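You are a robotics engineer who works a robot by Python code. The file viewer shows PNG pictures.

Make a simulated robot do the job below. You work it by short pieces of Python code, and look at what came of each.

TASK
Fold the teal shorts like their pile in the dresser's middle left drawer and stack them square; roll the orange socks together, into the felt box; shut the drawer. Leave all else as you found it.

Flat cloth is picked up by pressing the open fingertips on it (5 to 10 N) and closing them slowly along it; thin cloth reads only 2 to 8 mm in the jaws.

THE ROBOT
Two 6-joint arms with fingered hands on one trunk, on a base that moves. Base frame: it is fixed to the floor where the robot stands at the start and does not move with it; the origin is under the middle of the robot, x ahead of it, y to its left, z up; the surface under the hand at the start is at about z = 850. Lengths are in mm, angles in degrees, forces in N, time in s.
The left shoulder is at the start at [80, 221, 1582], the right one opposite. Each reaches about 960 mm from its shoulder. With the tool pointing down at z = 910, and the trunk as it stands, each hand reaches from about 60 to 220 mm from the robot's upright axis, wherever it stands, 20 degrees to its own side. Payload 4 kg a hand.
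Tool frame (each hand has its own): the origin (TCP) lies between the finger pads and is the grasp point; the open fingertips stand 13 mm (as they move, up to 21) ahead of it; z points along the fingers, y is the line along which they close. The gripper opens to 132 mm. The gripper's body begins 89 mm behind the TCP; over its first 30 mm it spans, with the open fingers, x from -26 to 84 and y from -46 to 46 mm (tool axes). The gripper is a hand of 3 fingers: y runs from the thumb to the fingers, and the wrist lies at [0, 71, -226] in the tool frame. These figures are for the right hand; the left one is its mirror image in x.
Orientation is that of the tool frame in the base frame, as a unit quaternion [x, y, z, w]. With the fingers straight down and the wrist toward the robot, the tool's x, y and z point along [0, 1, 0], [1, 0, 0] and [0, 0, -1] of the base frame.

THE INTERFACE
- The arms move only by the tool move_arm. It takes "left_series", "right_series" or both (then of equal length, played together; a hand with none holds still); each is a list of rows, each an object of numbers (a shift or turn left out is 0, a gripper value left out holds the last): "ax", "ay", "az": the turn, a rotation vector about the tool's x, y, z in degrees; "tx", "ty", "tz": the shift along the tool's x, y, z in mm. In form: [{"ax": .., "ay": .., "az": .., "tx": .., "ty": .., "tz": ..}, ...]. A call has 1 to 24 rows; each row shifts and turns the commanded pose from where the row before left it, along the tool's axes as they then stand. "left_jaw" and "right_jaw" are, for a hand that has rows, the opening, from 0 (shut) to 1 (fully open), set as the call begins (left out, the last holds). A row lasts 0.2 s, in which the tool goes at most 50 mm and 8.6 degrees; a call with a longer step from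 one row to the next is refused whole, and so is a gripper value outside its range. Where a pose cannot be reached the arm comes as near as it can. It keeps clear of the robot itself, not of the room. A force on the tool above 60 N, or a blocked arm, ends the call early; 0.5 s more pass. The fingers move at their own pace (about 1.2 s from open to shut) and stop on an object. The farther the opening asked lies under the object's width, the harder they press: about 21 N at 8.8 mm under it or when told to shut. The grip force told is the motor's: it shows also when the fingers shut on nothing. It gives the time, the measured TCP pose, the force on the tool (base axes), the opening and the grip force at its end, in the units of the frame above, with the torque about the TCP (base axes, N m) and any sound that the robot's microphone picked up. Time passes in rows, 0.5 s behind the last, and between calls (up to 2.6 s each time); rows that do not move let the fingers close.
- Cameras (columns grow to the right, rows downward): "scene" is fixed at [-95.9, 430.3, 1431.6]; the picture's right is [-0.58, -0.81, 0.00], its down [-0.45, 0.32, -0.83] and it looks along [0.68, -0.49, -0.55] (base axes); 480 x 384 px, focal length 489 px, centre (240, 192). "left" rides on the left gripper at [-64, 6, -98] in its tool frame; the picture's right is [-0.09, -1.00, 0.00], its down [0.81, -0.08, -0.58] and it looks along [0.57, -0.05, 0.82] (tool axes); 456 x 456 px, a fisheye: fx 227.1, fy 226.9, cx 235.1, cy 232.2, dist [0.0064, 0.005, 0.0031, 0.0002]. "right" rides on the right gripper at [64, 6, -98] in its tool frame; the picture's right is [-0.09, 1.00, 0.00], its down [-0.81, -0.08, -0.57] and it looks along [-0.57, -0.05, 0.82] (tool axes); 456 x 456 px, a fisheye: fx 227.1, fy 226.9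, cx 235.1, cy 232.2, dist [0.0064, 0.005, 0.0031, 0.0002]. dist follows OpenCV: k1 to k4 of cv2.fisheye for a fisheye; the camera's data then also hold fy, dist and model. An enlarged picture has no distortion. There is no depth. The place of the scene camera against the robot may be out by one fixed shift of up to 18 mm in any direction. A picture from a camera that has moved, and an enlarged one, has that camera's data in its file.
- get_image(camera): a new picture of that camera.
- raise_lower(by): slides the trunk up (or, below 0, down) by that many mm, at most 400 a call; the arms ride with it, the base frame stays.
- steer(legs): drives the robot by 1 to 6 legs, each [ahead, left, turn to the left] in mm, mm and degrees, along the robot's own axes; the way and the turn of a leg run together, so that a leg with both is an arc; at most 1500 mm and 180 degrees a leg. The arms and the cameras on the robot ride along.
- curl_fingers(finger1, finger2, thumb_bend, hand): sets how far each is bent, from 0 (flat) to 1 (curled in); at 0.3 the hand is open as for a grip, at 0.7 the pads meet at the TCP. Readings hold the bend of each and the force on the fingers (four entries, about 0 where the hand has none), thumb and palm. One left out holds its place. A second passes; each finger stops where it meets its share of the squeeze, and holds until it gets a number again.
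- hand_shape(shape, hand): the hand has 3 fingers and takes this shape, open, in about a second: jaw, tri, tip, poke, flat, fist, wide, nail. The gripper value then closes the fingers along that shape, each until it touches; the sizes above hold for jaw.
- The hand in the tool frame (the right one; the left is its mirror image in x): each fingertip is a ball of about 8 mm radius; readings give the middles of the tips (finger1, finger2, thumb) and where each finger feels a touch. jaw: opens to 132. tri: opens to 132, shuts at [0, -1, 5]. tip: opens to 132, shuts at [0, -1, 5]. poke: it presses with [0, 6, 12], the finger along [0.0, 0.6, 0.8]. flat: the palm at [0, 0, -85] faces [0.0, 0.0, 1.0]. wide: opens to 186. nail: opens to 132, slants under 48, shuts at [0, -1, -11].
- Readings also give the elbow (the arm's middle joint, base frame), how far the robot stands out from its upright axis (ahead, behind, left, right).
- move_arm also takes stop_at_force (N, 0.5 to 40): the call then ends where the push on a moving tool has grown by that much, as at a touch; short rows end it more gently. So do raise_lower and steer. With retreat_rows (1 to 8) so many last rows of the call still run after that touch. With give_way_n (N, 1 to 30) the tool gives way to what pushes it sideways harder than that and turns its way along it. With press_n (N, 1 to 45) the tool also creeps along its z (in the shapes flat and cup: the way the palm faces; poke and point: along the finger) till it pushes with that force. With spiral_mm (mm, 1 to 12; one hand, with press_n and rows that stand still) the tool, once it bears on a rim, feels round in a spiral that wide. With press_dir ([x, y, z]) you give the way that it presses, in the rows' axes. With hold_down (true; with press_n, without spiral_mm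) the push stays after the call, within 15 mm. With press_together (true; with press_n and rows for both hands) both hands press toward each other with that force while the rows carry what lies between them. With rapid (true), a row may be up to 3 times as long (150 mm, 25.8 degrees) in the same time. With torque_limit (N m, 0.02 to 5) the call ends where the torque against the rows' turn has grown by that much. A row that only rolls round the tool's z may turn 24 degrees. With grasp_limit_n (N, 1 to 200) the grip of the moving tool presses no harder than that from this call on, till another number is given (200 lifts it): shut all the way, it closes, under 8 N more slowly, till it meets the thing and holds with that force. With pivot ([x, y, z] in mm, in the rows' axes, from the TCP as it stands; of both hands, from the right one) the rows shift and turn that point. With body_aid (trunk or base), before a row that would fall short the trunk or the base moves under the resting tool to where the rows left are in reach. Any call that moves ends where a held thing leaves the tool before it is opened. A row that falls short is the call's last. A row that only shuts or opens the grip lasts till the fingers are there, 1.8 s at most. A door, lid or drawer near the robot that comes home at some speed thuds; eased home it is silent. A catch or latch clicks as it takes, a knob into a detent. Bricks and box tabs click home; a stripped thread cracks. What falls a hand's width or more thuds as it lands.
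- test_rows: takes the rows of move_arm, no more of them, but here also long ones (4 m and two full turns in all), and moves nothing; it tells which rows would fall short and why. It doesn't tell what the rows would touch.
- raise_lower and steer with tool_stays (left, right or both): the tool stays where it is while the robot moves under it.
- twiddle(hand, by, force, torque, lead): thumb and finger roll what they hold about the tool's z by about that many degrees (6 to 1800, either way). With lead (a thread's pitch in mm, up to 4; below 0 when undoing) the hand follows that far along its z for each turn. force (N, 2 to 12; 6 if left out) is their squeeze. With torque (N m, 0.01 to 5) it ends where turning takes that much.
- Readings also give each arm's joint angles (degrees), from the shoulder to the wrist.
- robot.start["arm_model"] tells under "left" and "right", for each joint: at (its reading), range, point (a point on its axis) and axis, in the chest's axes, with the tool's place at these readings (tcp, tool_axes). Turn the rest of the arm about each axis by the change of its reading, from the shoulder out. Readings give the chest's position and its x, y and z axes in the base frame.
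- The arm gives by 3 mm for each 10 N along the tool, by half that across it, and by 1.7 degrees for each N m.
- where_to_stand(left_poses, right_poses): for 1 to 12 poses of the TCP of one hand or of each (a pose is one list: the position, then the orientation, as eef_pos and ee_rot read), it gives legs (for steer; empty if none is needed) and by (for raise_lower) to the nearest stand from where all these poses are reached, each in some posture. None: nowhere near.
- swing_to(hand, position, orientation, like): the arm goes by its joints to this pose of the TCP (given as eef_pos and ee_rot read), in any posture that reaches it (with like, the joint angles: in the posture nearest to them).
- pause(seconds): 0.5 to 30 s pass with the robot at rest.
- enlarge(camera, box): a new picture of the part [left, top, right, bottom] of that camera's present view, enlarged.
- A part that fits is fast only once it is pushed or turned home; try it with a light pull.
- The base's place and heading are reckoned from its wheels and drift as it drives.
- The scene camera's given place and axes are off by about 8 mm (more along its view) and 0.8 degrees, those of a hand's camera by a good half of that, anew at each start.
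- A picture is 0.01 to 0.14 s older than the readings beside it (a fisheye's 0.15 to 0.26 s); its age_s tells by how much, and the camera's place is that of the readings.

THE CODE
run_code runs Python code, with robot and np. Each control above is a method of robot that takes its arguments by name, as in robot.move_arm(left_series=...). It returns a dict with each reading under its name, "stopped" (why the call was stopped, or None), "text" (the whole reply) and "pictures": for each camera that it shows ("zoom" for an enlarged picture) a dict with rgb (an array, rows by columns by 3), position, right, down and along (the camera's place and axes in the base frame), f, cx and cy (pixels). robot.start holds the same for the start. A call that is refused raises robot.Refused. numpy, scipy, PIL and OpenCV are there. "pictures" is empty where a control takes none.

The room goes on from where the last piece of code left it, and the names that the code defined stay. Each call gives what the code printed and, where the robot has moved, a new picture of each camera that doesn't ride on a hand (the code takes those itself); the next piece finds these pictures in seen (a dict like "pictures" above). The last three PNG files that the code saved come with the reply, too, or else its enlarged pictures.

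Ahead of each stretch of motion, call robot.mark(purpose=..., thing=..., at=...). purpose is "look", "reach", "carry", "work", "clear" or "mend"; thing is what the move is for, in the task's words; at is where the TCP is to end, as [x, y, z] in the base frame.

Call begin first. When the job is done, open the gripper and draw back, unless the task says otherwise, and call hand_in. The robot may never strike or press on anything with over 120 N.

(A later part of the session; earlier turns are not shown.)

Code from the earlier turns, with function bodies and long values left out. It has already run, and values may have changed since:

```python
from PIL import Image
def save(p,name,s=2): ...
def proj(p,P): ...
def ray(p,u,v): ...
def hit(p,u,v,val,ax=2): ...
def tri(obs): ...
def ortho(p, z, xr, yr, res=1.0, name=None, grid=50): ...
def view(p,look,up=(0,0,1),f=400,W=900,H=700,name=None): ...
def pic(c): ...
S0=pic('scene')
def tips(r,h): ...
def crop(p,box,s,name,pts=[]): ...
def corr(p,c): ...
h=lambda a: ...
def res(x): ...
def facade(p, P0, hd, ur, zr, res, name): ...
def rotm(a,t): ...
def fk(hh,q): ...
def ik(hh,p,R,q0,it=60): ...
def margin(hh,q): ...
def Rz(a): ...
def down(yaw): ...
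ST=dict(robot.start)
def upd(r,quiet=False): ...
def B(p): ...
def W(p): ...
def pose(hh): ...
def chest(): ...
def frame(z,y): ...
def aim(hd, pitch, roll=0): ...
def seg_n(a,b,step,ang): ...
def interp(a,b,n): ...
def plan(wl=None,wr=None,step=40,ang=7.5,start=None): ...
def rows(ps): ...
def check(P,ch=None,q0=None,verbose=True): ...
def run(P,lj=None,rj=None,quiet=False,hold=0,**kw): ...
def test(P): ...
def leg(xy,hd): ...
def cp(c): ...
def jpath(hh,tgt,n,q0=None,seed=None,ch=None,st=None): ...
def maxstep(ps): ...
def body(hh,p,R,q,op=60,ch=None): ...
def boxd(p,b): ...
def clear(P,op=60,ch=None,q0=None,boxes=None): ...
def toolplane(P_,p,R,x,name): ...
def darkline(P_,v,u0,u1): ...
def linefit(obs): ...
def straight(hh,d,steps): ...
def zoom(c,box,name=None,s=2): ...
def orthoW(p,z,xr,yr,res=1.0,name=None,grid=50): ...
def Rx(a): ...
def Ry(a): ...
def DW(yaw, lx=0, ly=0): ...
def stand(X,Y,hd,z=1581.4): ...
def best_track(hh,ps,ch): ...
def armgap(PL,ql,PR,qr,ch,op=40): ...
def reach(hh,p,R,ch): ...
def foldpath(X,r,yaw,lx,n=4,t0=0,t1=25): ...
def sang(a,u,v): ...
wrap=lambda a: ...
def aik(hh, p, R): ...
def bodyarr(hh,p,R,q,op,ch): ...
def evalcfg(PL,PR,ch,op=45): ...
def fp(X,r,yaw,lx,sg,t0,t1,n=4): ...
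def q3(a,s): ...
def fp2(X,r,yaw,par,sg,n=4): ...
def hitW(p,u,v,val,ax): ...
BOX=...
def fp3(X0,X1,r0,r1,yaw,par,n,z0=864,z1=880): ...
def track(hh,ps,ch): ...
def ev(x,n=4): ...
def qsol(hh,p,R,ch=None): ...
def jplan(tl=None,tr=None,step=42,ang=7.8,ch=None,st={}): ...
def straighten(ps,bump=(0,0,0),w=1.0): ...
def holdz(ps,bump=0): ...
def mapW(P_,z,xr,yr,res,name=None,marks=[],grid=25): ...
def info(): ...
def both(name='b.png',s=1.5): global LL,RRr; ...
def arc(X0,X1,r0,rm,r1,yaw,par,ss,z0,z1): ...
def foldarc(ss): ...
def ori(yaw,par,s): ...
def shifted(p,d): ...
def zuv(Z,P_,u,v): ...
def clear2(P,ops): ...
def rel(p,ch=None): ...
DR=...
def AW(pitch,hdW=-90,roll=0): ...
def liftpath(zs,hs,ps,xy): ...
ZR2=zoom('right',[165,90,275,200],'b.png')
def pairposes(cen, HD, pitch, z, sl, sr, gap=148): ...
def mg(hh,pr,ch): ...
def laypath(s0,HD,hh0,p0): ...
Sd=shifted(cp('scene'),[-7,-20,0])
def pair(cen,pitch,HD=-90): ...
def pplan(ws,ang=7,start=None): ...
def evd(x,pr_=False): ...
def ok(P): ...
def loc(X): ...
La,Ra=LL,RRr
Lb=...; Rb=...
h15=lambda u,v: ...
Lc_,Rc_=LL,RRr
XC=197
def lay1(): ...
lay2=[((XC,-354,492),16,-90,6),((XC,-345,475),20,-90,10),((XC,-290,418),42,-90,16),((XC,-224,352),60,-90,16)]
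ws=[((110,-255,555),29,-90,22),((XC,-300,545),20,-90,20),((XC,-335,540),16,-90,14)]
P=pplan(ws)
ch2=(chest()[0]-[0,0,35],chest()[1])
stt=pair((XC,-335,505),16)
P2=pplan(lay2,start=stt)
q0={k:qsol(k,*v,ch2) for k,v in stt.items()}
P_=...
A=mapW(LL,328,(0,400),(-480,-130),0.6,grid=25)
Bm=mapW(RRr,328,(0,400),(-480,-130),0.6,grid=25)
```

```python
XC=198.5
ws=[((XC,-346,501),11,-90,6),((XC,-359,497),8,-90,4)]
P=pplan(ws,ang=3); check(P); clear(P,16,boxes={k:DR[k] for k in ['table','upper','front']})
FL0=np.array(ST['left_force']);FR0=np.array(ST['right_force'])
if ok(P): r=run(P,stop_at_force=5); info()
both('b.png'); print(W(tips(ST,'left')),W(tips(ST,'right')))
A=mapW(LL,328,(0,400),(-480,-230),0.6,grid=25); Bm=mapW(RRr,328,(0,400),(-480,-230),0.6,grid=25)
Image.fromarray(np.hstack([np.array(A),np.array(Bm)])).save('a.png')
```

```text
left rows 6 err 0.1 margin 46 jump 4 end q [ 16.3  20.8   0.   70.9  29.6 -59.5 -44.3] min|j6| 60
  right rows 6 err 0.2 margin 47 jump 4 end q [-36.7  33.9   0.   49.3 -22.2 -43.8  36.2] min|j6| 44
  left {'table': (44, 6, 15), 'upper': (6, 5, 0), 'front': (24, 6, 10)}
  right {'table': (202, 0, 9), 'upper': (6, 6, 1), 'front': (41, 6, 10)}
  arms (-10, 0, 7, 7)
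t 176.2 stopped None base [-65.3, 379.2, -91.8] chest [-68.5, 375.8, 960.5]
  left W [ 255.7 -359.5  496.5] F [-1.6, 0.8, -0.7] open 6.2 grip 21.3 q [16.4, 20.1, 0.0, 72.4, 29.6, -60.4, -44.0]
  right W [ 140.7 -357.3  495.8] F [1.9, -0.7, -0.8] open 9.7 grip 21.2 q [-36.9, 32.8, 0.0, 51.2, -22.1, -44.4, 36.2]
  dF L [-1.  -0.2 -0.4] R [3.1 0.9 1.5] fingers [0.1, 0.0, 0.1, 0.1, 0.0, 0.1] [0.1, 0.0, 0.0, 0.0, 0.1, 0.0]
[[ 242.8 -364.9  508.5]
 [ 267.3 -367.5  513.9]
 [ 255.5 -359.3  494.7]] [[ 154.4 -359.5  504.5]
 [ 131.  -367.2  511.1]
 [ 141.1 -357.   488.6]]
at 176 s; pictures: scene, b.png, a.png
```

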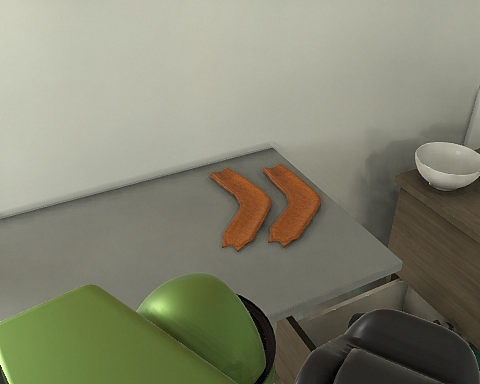

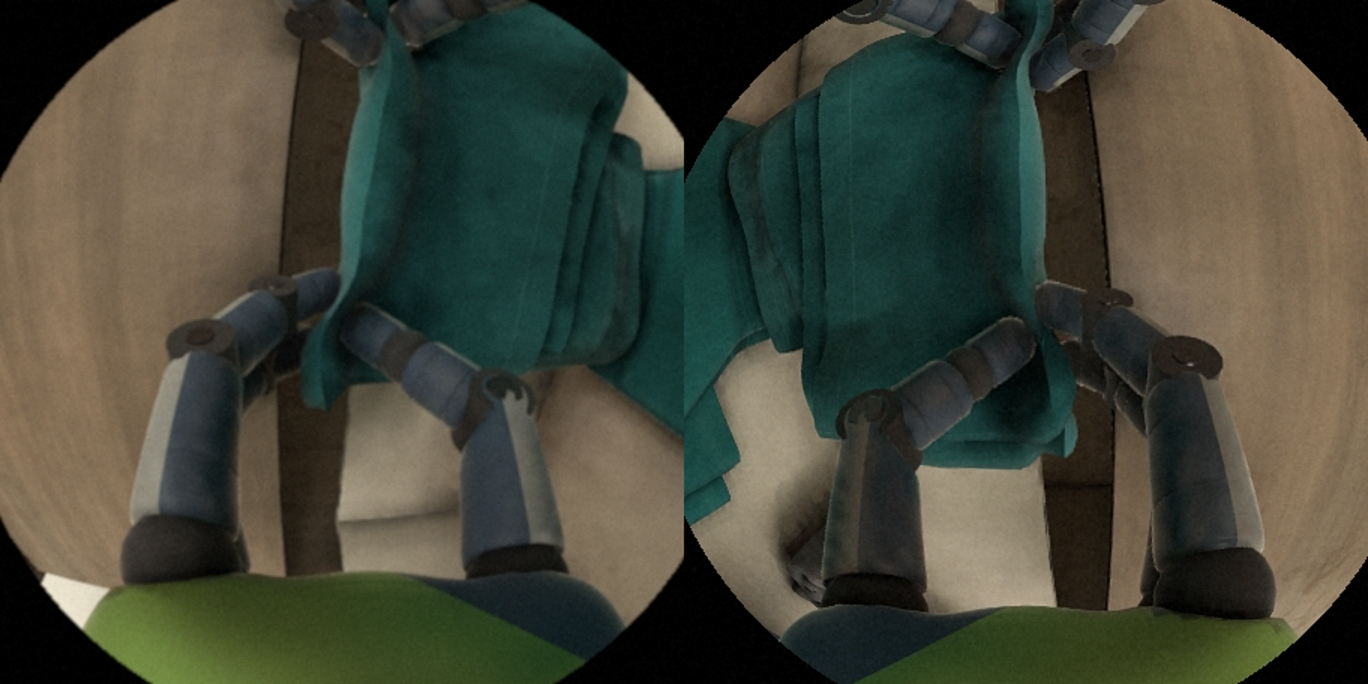

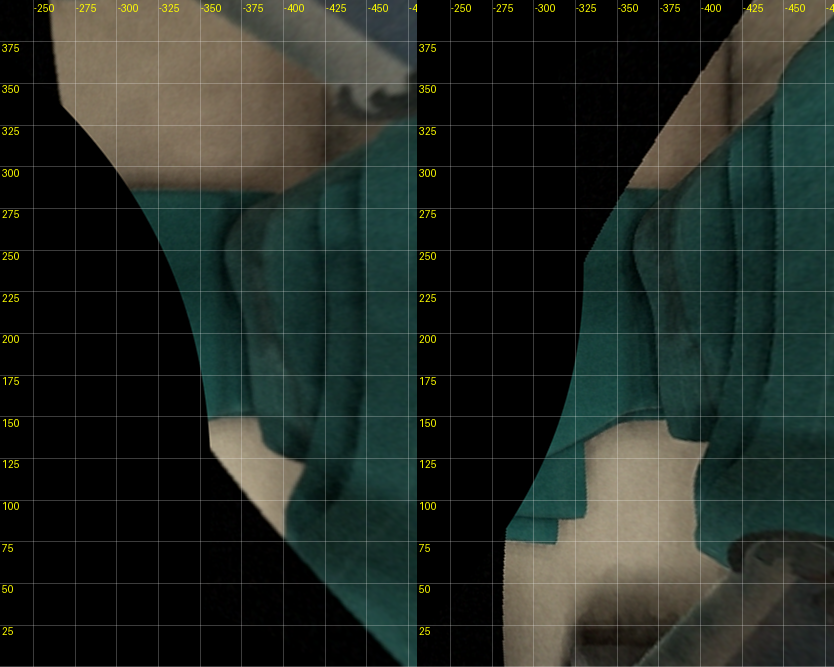

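```python
P=pplan([((XC,-357.5,503),7,-90,3)],ang=3)
r=run(P,hold=2); info()
both('b.png'); print(W(tips(ST,'left')),W(tips(ST,'right')))
A=mapW(LL,328,(0,400),(-480,-230),0.6,grid=25); Bm=mapW(RRr,328,(0,400),(-480,-230),0.6,grid=25)
Image.fromarray(np.hstack([np.array(A),np.array(Bm)])).save('a.png')
```

```text
t 178.0 stopped None base [-65.3, 379.2, -91.8] chest [-68.5, 375.9, 960.6]
  left W [ 256.3 -358.7  502.8] F [-2.7, 0.7, -0.8] open 6.2 grip 21.1 q [16.4, 19.5, 0.0, 73.6, 29.7, -59.8, -43.9]
  right W [ 140.9 -356.9  503.5] F [1.5, -0.5, -1.0] open 9.7 grip 20.9 q [-37.0, 32.3, 0.0, 52.9, -22.6, -45.1, 36.0]
  dF L [-2.1 -0.5 -0.5] R [2.7 1.1 1.3] fingers [0.0, 0.1, 0.0, 0.1, 0.0, 0.0] [0.0, 0.0, 0.0, 0.1, 0.1, 0.0]
[[ 243.3 -364.   514.9]
 [ 267.8 -366.4  520.5]
 [ 256.1 -358.6  501. ]] [[ 154.6 -358.9  512.3]
 [ 131.3 -366.5  519. ]
 [ 141.3 -356.7  496.3]]
at 178 s; pictures: scene, b.png, a.png
```

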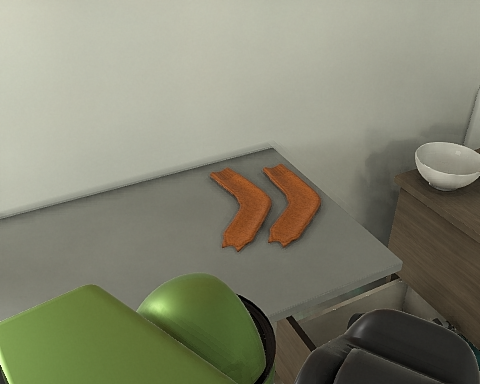

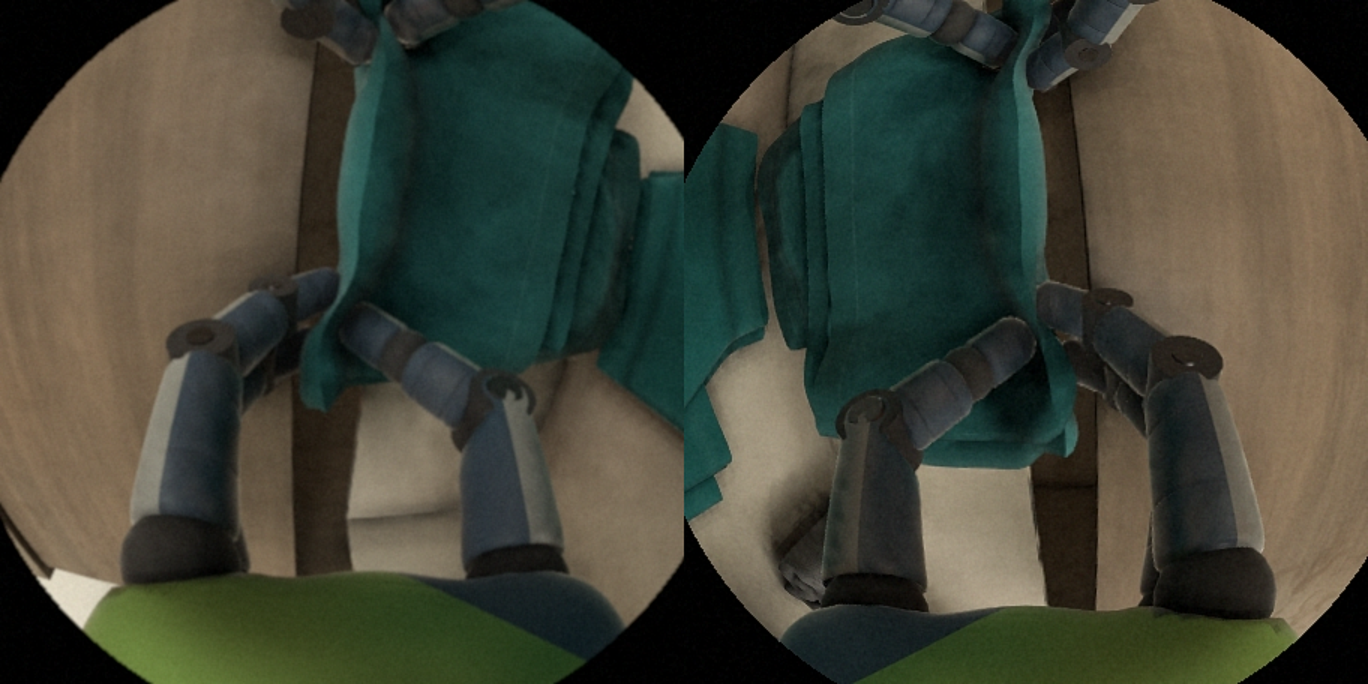

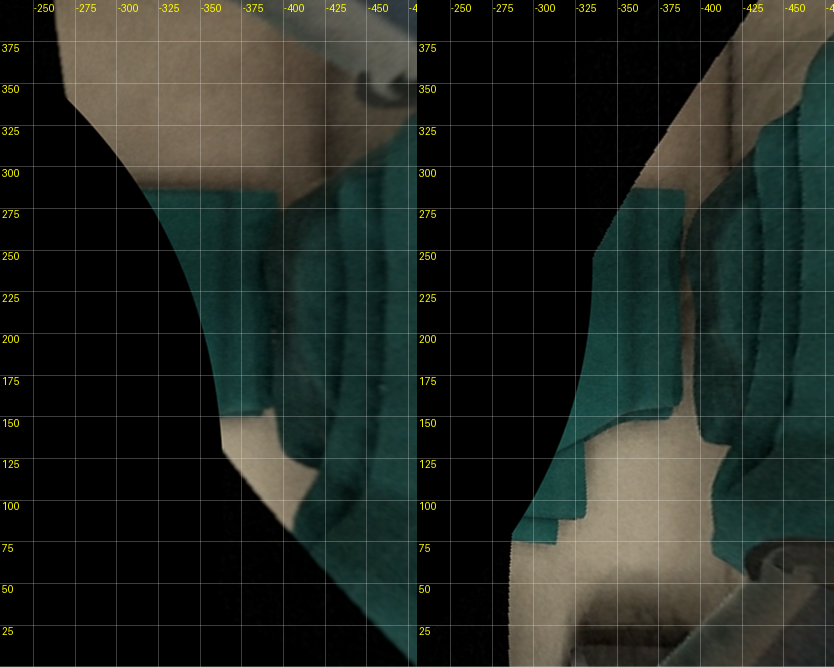

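```python
XC=199
P=pplan([((XC,-351,494),9,-90,6),((XC,-335,477),15,-90,9),((XC,-288,426),37,-90,14)],ang=5); check(P); clear(P,16,boxes={k:DR[k] for k in ['table','upper','front']})
if ok(P): r=run(P); info()
both('b.png')
A=mapW(LL,335,(0,400),(-430,-150),0.6,grid=25); Bm=mapW(RRr,335,(0,400),(-430,-150),0.6,grid=25)
Image.fromarray(np.hstack([np.array(A),np.array(Bm)])).save('a.png')
```

```text
left rows 10 err 0.2 margin 28 jump 4 end q [ 16.2  21.1   0.   73.3  14.2 -86.8 -33.5] min|j6| 59
  right rows 10 err 0.3 margin 48 jump 4 end q [-36.7  33.3   0.   52.8   2.6 -66.6  29.2] min|j6| 44
  left {'table': (44, 10, 15), 'upper': (1, 0, 0), 'front': (22, 2, 10)}
  right {'table': (216, 9, 9), 'upper': (1, 0, 1), 'front': (38, 2, 10)}
  arms (-10, 0, 7, 7)
t 183.0 stopped None base [-65.2, 379.2, -91.8] chest [-68.5, 376.0, 960.6]
  left W [ 257.  -288.8  425.3] F [-1.4, 0.3, -0.2] open 6.0 grip 21.3 q [16.3, 20.2, 0.0, 74.9, 14.1, -87.0, -33.4]
  right W [ 141.4 -287.3  426.4] F [3.6, -0.6, -0.1] open 9.4 grip 20.6 q [-36.9, 32.3, 0.0, 54.7, 2.1, -67.1, 29.6]
  dF L [-0.7 -0.6  0.1] R [4.7 1.3 2.2] fingers [0.1, 0.0, 0.0, 0.1, 0.0, 0.0] [0.1, 0.0, 0.0, 0.0, 0.1, 0.0]
at 183 s; pictures: scene, b.png, a.png
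```

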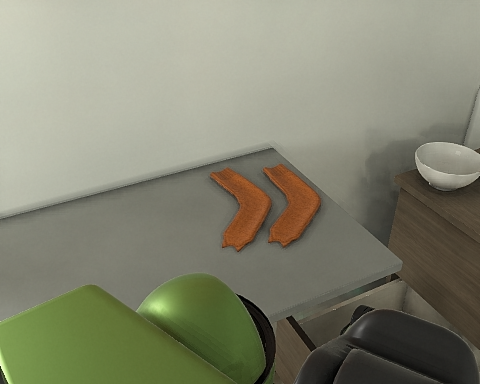

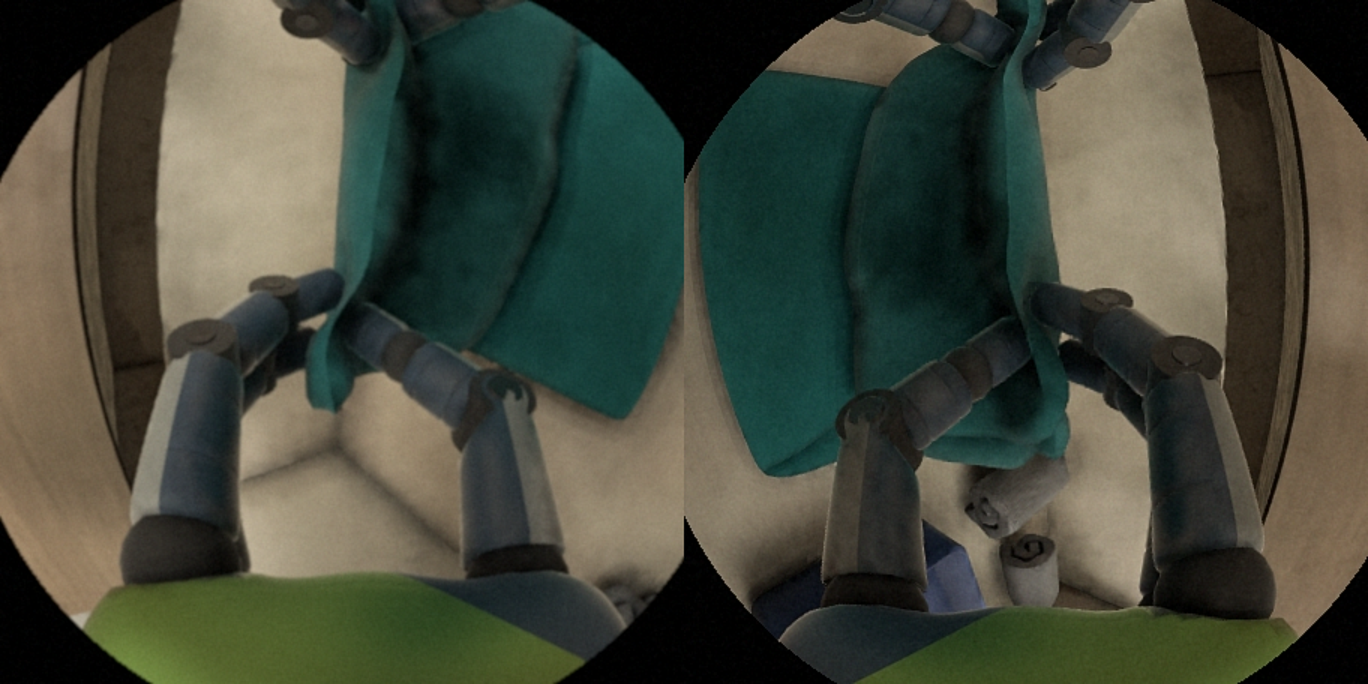

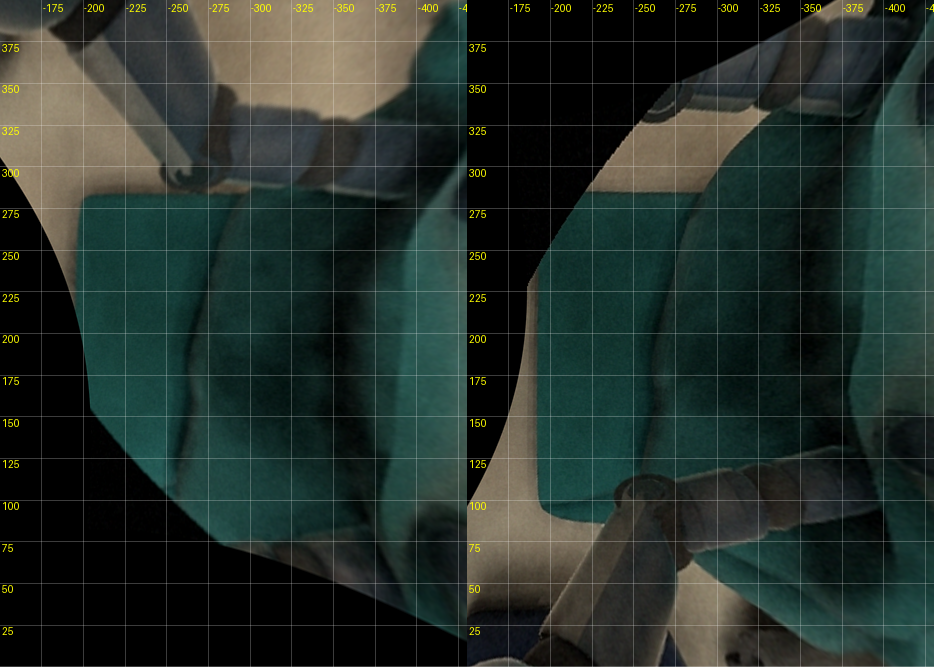

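```python
print(info())
for h in ('left','right'):
    p,R=pose(h); print(h,W(p).round(1))
both('b.png')
import inspect
print(DR, BOX)
```

```text
dF L [-0.7 -0.6  0.1] R [4.7 1.3 2.2] fingers [0.1, 0.0, 0.0, 0.1, 0.0, 0.0] [0.1, 0.0, 0.0, 0.0, 0.1, 0.0]
None
left [ 257.  -288.8  425.3]
right [ 141.4 -287.3  426.4]
{'wall': ((702, -2000, 0), (900, 2000, 2500)), 'table': ((240, -135, 822), (705, 615, 850)), 'upper': ((-1100, -900, 527), (530, -372, 802)), 'top': ((-1100, -900, 778), (545, -360, 802)), 'pull': ((17, -376, 722), (217, -353, 765)), 'front': ((-285, -53, 280), (515, -31, 526)), 'side': ((-275, -440, 290), (-250, -57, 505))} {'wall': ((702, -2000, 0), (900, 2000, 2500)), 'picture': ((675, -490, 1295), (900, 430, 2000)), 'table': ((248, -137, 822), (705, 610, 850))}
at 183 s; pictures: b.png
```

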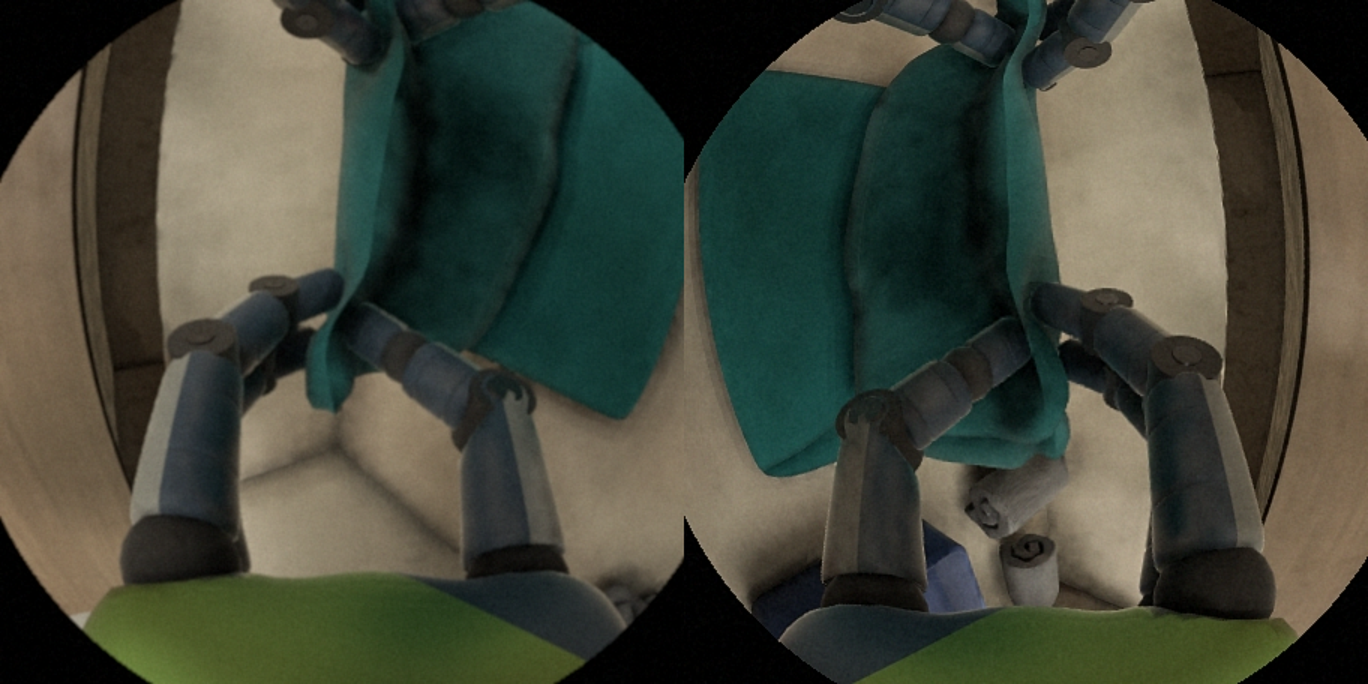

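```python
mapW(LL,335,(0,340),(-450,-130),0.4,'ml.png')
mapW(RRr,335,(0,340),(-450,-130),0.4,'mr.png')
```

```text
at 183 s; pictures: ml.png, mr.png
```

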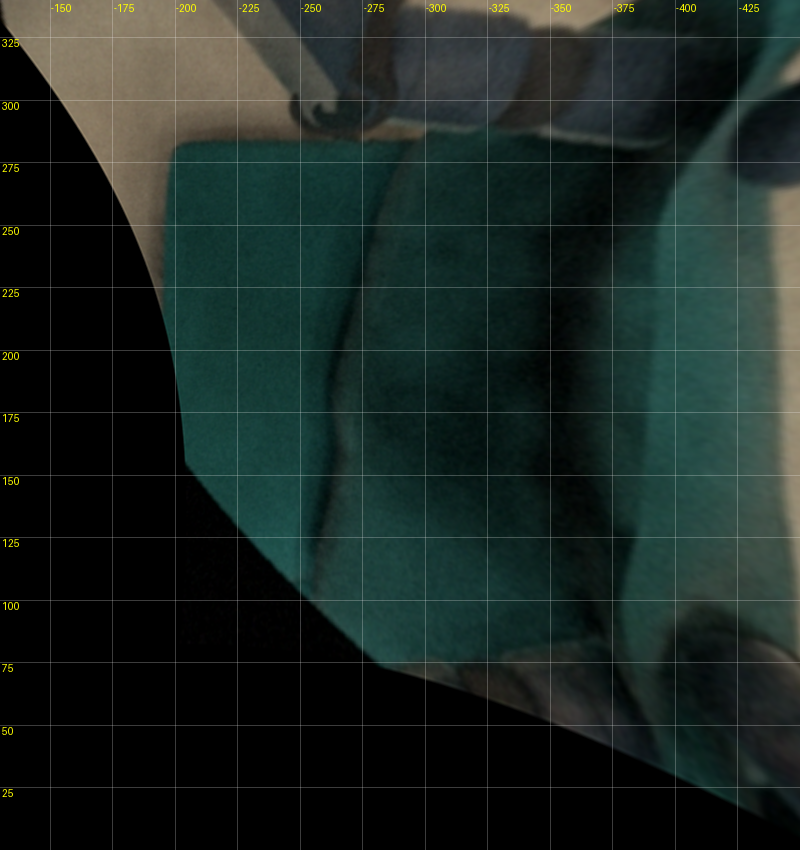

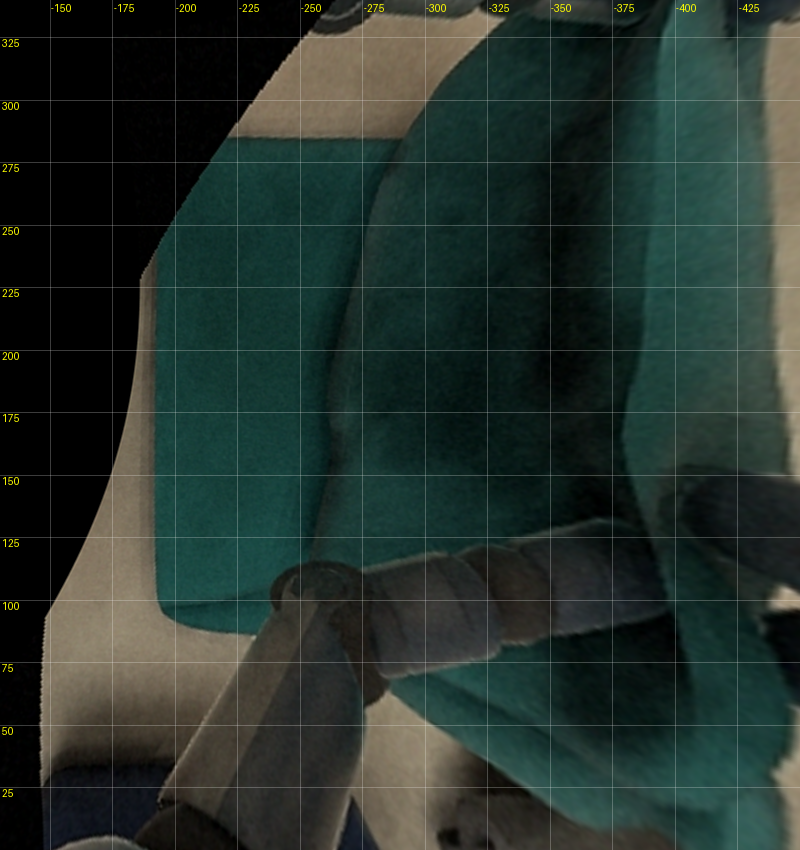

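```python
def bright(P,name,g=0.6,s=2):
    a=(255*(P['rgb']/255.)**g).astype(np.uint8); I=Image.fromarray(a); I.resize((I.width*s,I.height*s),Image.BICUBIC).save(name)
Z1=zoom('left',(230,20,430,290)); bright(Z1,'z1.png')
Z2=zoom('right',(60,20,280,330)); bright(Z2,'z2.png')
print(W(LL['position']),W(RRr['position']))
```

```text
[ 216.8 -199.4  500.3] [ 170.2 -196.9  501.1]
at 183 s; pictures: z1.png, z2.png
```

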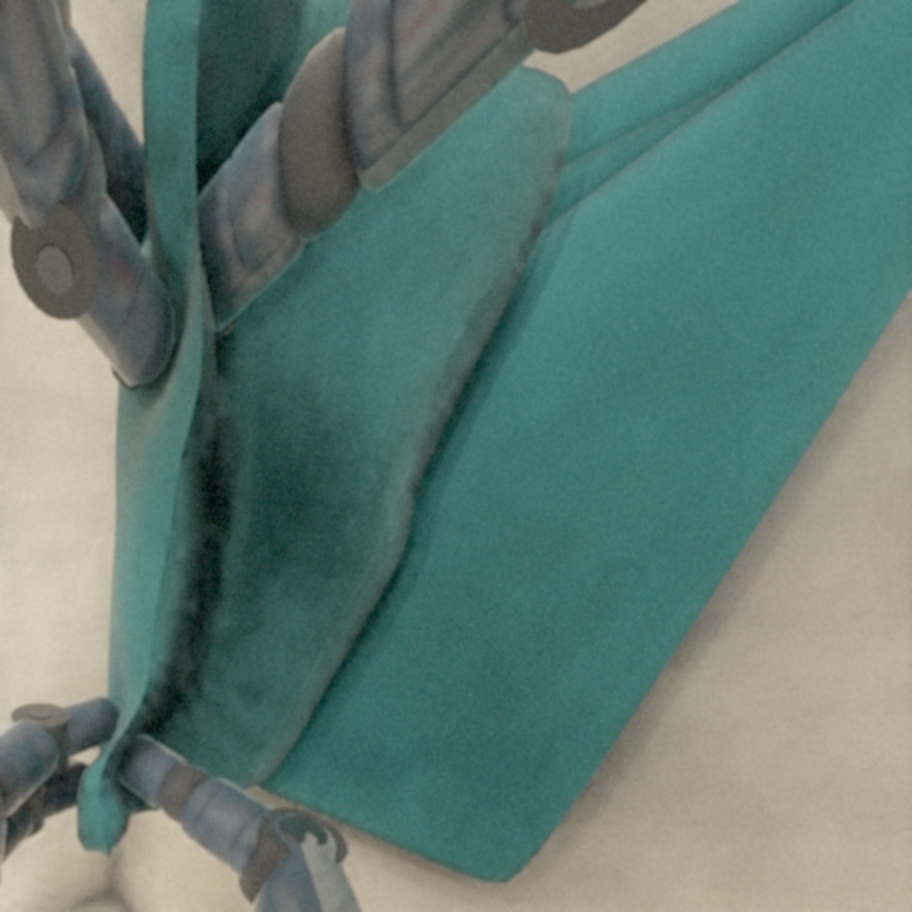

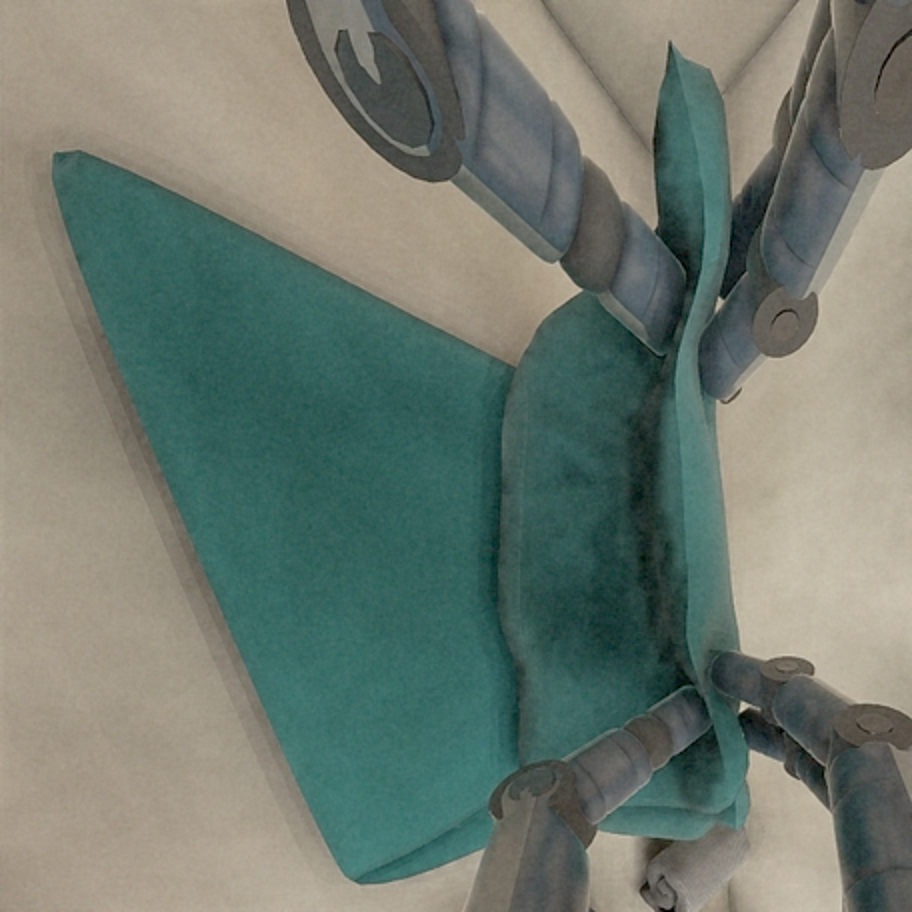

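```python
X,e=tri([(Z1,206,252),(Z2,259,327)]); print(W(X).round(),e)
X,e=tri([(Z1,250,440),(Z2,30,77)]); print('pile corner',W(X).round(),e)
X,e=tri([(Z1,131,393),(Z2,258,183)]); print('belly/pile edge',W(X).round(),e)
Z3=zoom('right',(130,230,290,350)); bright(Z3,'z3.png')
Z4=zoom('left',(200,170,360,290)); bright(Z4,'z4.png')
Z5=zoom('left',(220,0,420,90)); bright(Z5,'z5.png')
```

```text
[ 167. -265.  333.] [0.4050429085044016, 0.40504290850450103]
pile corner [ 281. -199.  336.] [1.557629017503616, 1.5576290175036336]
belly/pile edge [ 280. -287.  343.] [0.2419682318215291, 0.24196823182155622]
at 183 s; pictures: z3.png, z4.png, z5.png
```

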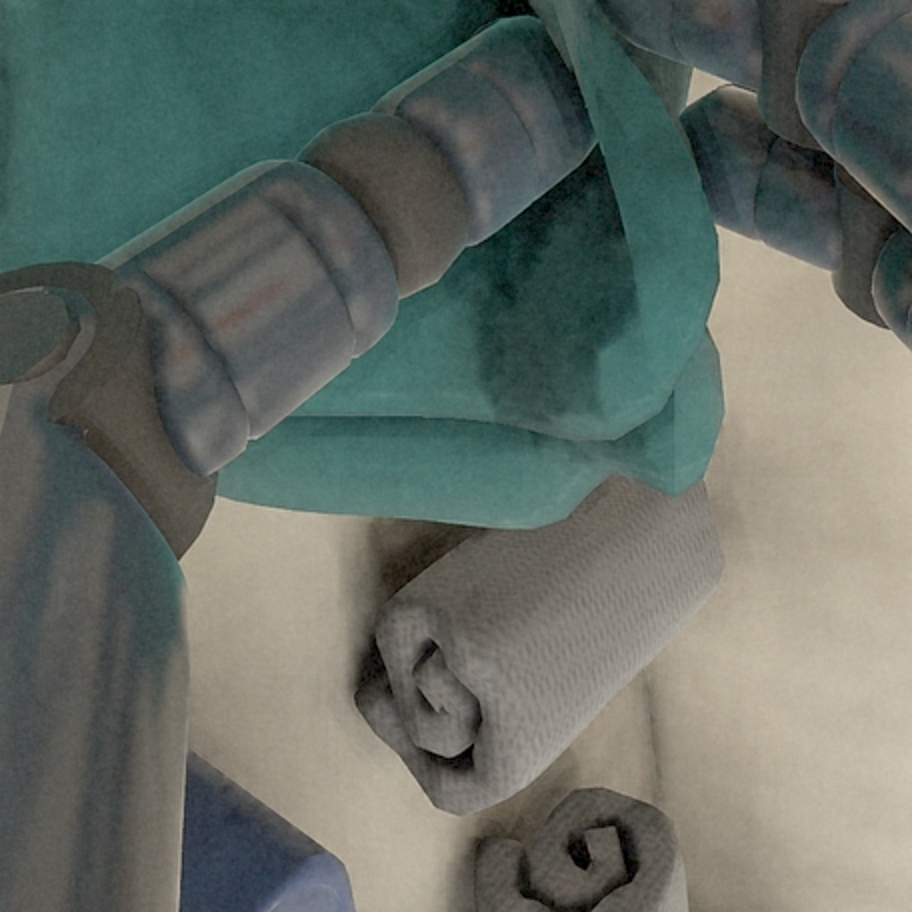

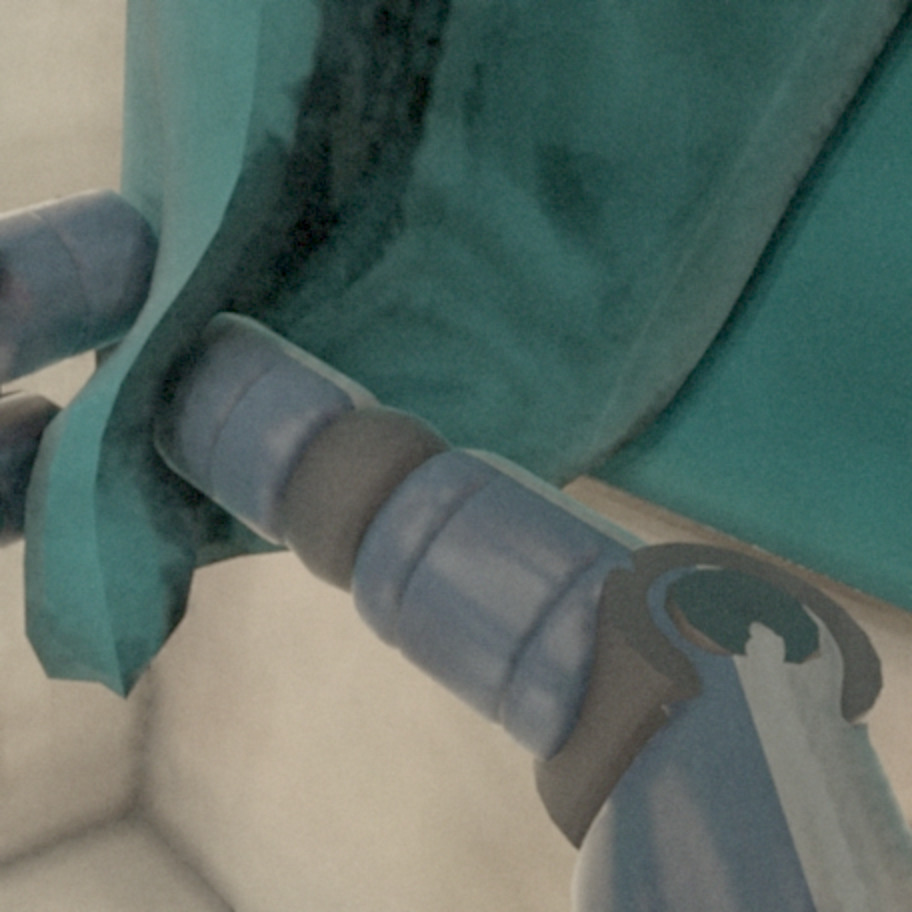

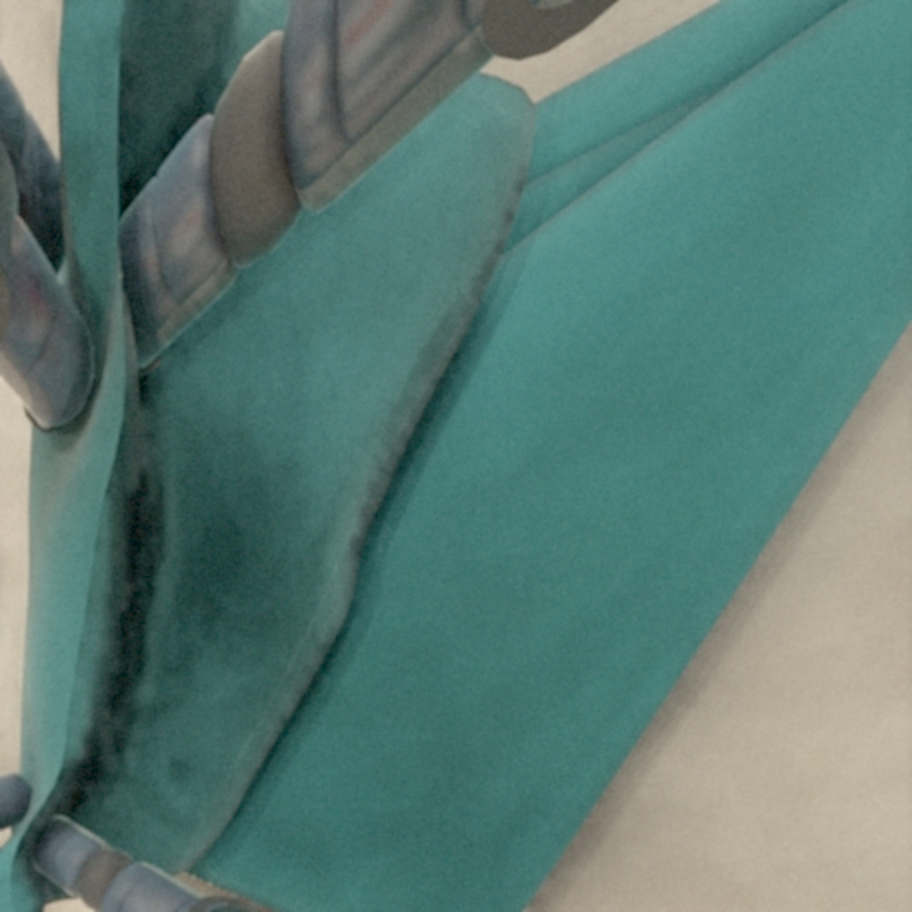

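```python
import os,glob,time
fs=sorted(glob.glob('*.png'),key=os.path.getmtime)
print(os.getcwd()); print([(f,int(time.time()-os.path.getmtime(f))) for f in fs])
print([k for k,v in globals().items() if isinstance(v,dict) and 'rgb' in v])
for k,v in list(globals().items()):
    if isinstance(v,dict) and 'rgb' in v: print(k,W(v['position']).round(),W(v['along']).round(2),v['rgb'].shape)
```

```text
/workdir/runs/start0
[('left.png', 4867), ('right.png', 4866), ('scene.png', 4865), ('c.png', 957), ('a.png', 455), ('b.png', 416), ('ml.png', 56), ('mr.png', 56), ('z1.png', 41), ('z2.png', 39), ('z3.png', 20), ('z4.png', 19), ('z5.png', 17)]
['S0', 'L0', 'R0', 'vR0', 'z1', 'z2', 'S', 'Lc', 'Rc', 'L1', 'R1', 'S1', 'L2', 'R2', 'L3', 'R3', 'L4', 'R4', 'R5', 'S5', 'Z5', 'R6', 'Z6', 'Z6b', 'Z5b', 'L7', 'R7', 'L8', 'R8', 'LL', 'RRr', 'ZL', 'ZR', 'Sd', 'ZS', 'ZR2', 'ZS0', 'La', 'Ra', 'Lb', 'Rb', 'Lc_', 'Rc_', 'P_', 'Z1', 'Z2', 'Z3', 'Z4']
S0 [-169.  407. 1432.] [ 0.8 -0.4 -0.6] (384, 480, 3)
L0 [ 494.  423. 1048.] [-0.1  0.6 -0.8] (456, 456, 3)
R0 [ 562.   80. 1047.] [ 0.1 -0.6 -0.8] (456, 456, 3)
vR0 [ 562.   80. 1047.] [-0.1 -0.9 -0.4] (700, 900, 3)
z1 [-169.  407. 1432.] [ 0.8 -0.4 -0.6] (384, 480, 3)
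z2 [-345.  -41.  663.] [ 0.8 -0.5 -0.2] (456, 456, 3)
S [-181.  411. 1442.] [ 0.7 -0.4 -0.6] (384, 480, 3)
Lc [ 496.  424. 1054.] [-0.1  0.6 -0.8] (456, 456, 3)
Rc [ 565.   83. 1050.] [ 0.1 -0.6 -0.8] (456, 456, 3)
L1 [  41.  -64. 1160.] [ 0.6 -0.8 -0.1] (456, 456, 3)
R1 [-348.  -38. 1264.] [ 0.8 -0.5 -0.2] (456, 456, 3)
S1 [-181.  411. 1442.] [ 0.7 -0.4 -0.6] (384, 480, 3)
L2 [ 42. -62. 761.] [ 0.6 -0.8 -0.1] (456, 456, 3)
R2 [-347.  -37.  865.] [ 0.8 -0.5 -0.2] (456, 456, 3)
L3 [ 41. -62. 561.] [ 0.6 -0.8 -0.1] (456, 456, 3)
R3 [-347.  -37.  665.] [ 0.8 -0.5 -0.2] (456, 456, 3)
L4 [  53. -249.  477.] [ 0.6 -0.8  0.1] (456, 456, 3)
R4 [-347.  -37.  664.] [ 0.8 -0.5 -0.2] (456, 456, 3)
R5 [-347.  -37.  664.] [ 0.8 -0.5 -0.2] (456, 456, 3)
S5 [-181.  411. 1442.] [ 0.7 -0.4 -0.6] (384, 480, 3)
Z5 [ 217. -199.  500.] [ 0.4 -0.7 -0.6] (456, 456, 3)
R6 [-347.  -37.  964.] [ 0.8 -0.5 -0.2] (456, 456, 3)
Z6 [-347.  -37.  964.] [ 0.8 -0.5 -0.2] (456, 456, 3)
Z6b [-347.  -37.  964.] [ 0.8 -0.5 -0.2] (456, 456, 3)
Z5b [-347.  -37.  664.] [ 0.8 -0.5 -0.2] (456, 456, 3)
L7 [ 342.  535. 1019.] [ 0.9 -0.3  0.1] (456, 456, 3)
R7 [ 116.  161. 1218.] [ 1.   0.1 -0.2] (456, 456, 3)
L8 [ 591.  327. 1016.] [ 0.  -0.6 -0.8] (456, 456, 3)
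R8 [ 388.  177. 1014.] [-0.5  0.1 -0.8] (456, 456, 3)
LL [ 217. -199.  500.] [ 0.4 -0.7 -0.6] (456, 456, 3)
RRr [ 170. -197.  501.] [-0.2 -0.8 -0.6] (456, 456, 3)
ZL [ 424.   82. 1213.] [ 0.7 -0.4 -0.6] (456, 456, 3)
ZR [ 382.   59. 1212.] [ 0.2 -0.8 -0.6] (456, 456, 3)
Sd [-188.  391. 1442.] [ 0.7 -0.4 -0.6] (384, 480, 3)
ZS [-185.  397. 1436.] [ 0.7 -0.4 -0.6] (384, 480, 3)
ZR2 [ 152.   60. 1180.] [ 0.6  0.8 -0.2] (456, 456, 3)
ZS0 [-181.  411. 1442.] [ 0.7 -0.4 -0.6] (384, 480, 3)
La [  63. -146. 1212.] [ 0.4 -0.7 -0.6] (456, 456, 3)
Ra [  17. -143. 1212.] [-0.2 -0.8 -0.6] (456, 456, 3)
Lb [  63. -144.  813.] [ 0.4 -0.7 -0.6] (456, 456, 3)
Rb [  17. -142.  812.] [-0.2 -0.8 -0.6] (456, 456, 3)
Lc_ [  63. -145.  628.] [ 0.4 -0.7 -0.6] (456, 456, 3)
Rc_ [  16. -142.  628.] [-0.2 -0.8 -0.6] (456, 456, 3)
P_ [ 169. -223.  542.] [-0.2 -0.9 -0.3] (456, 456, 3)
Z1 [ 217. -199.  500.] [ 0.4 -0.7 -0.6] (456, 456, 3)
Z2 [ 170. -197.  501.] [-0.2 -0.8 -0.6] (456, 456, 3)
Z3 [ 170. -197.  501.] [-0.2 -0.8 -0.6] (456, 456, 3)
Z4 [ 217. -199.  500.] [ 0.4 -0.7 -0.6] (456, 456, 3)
at 183 s; pictures: none, as the robot has not moved
```

```python
mapW(S0,852,(200,720),(-150,650),0.7,'m0.png',grid=50)
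mapW(Sd,856,(200,720),(-150,650),0.7,'m1.png',grid=50)
Image.fromarray(np.vstack([np.hstack([La['rgb'],Ra['rgb'],ZR2['rgb']]),np.hstack([Lc_['rgb'],Rc_['rgb'],P_['rgb']])])).save('m2.png')
```

```text
at 183 s; pictures: m0.png, m1.png, m2.png
```

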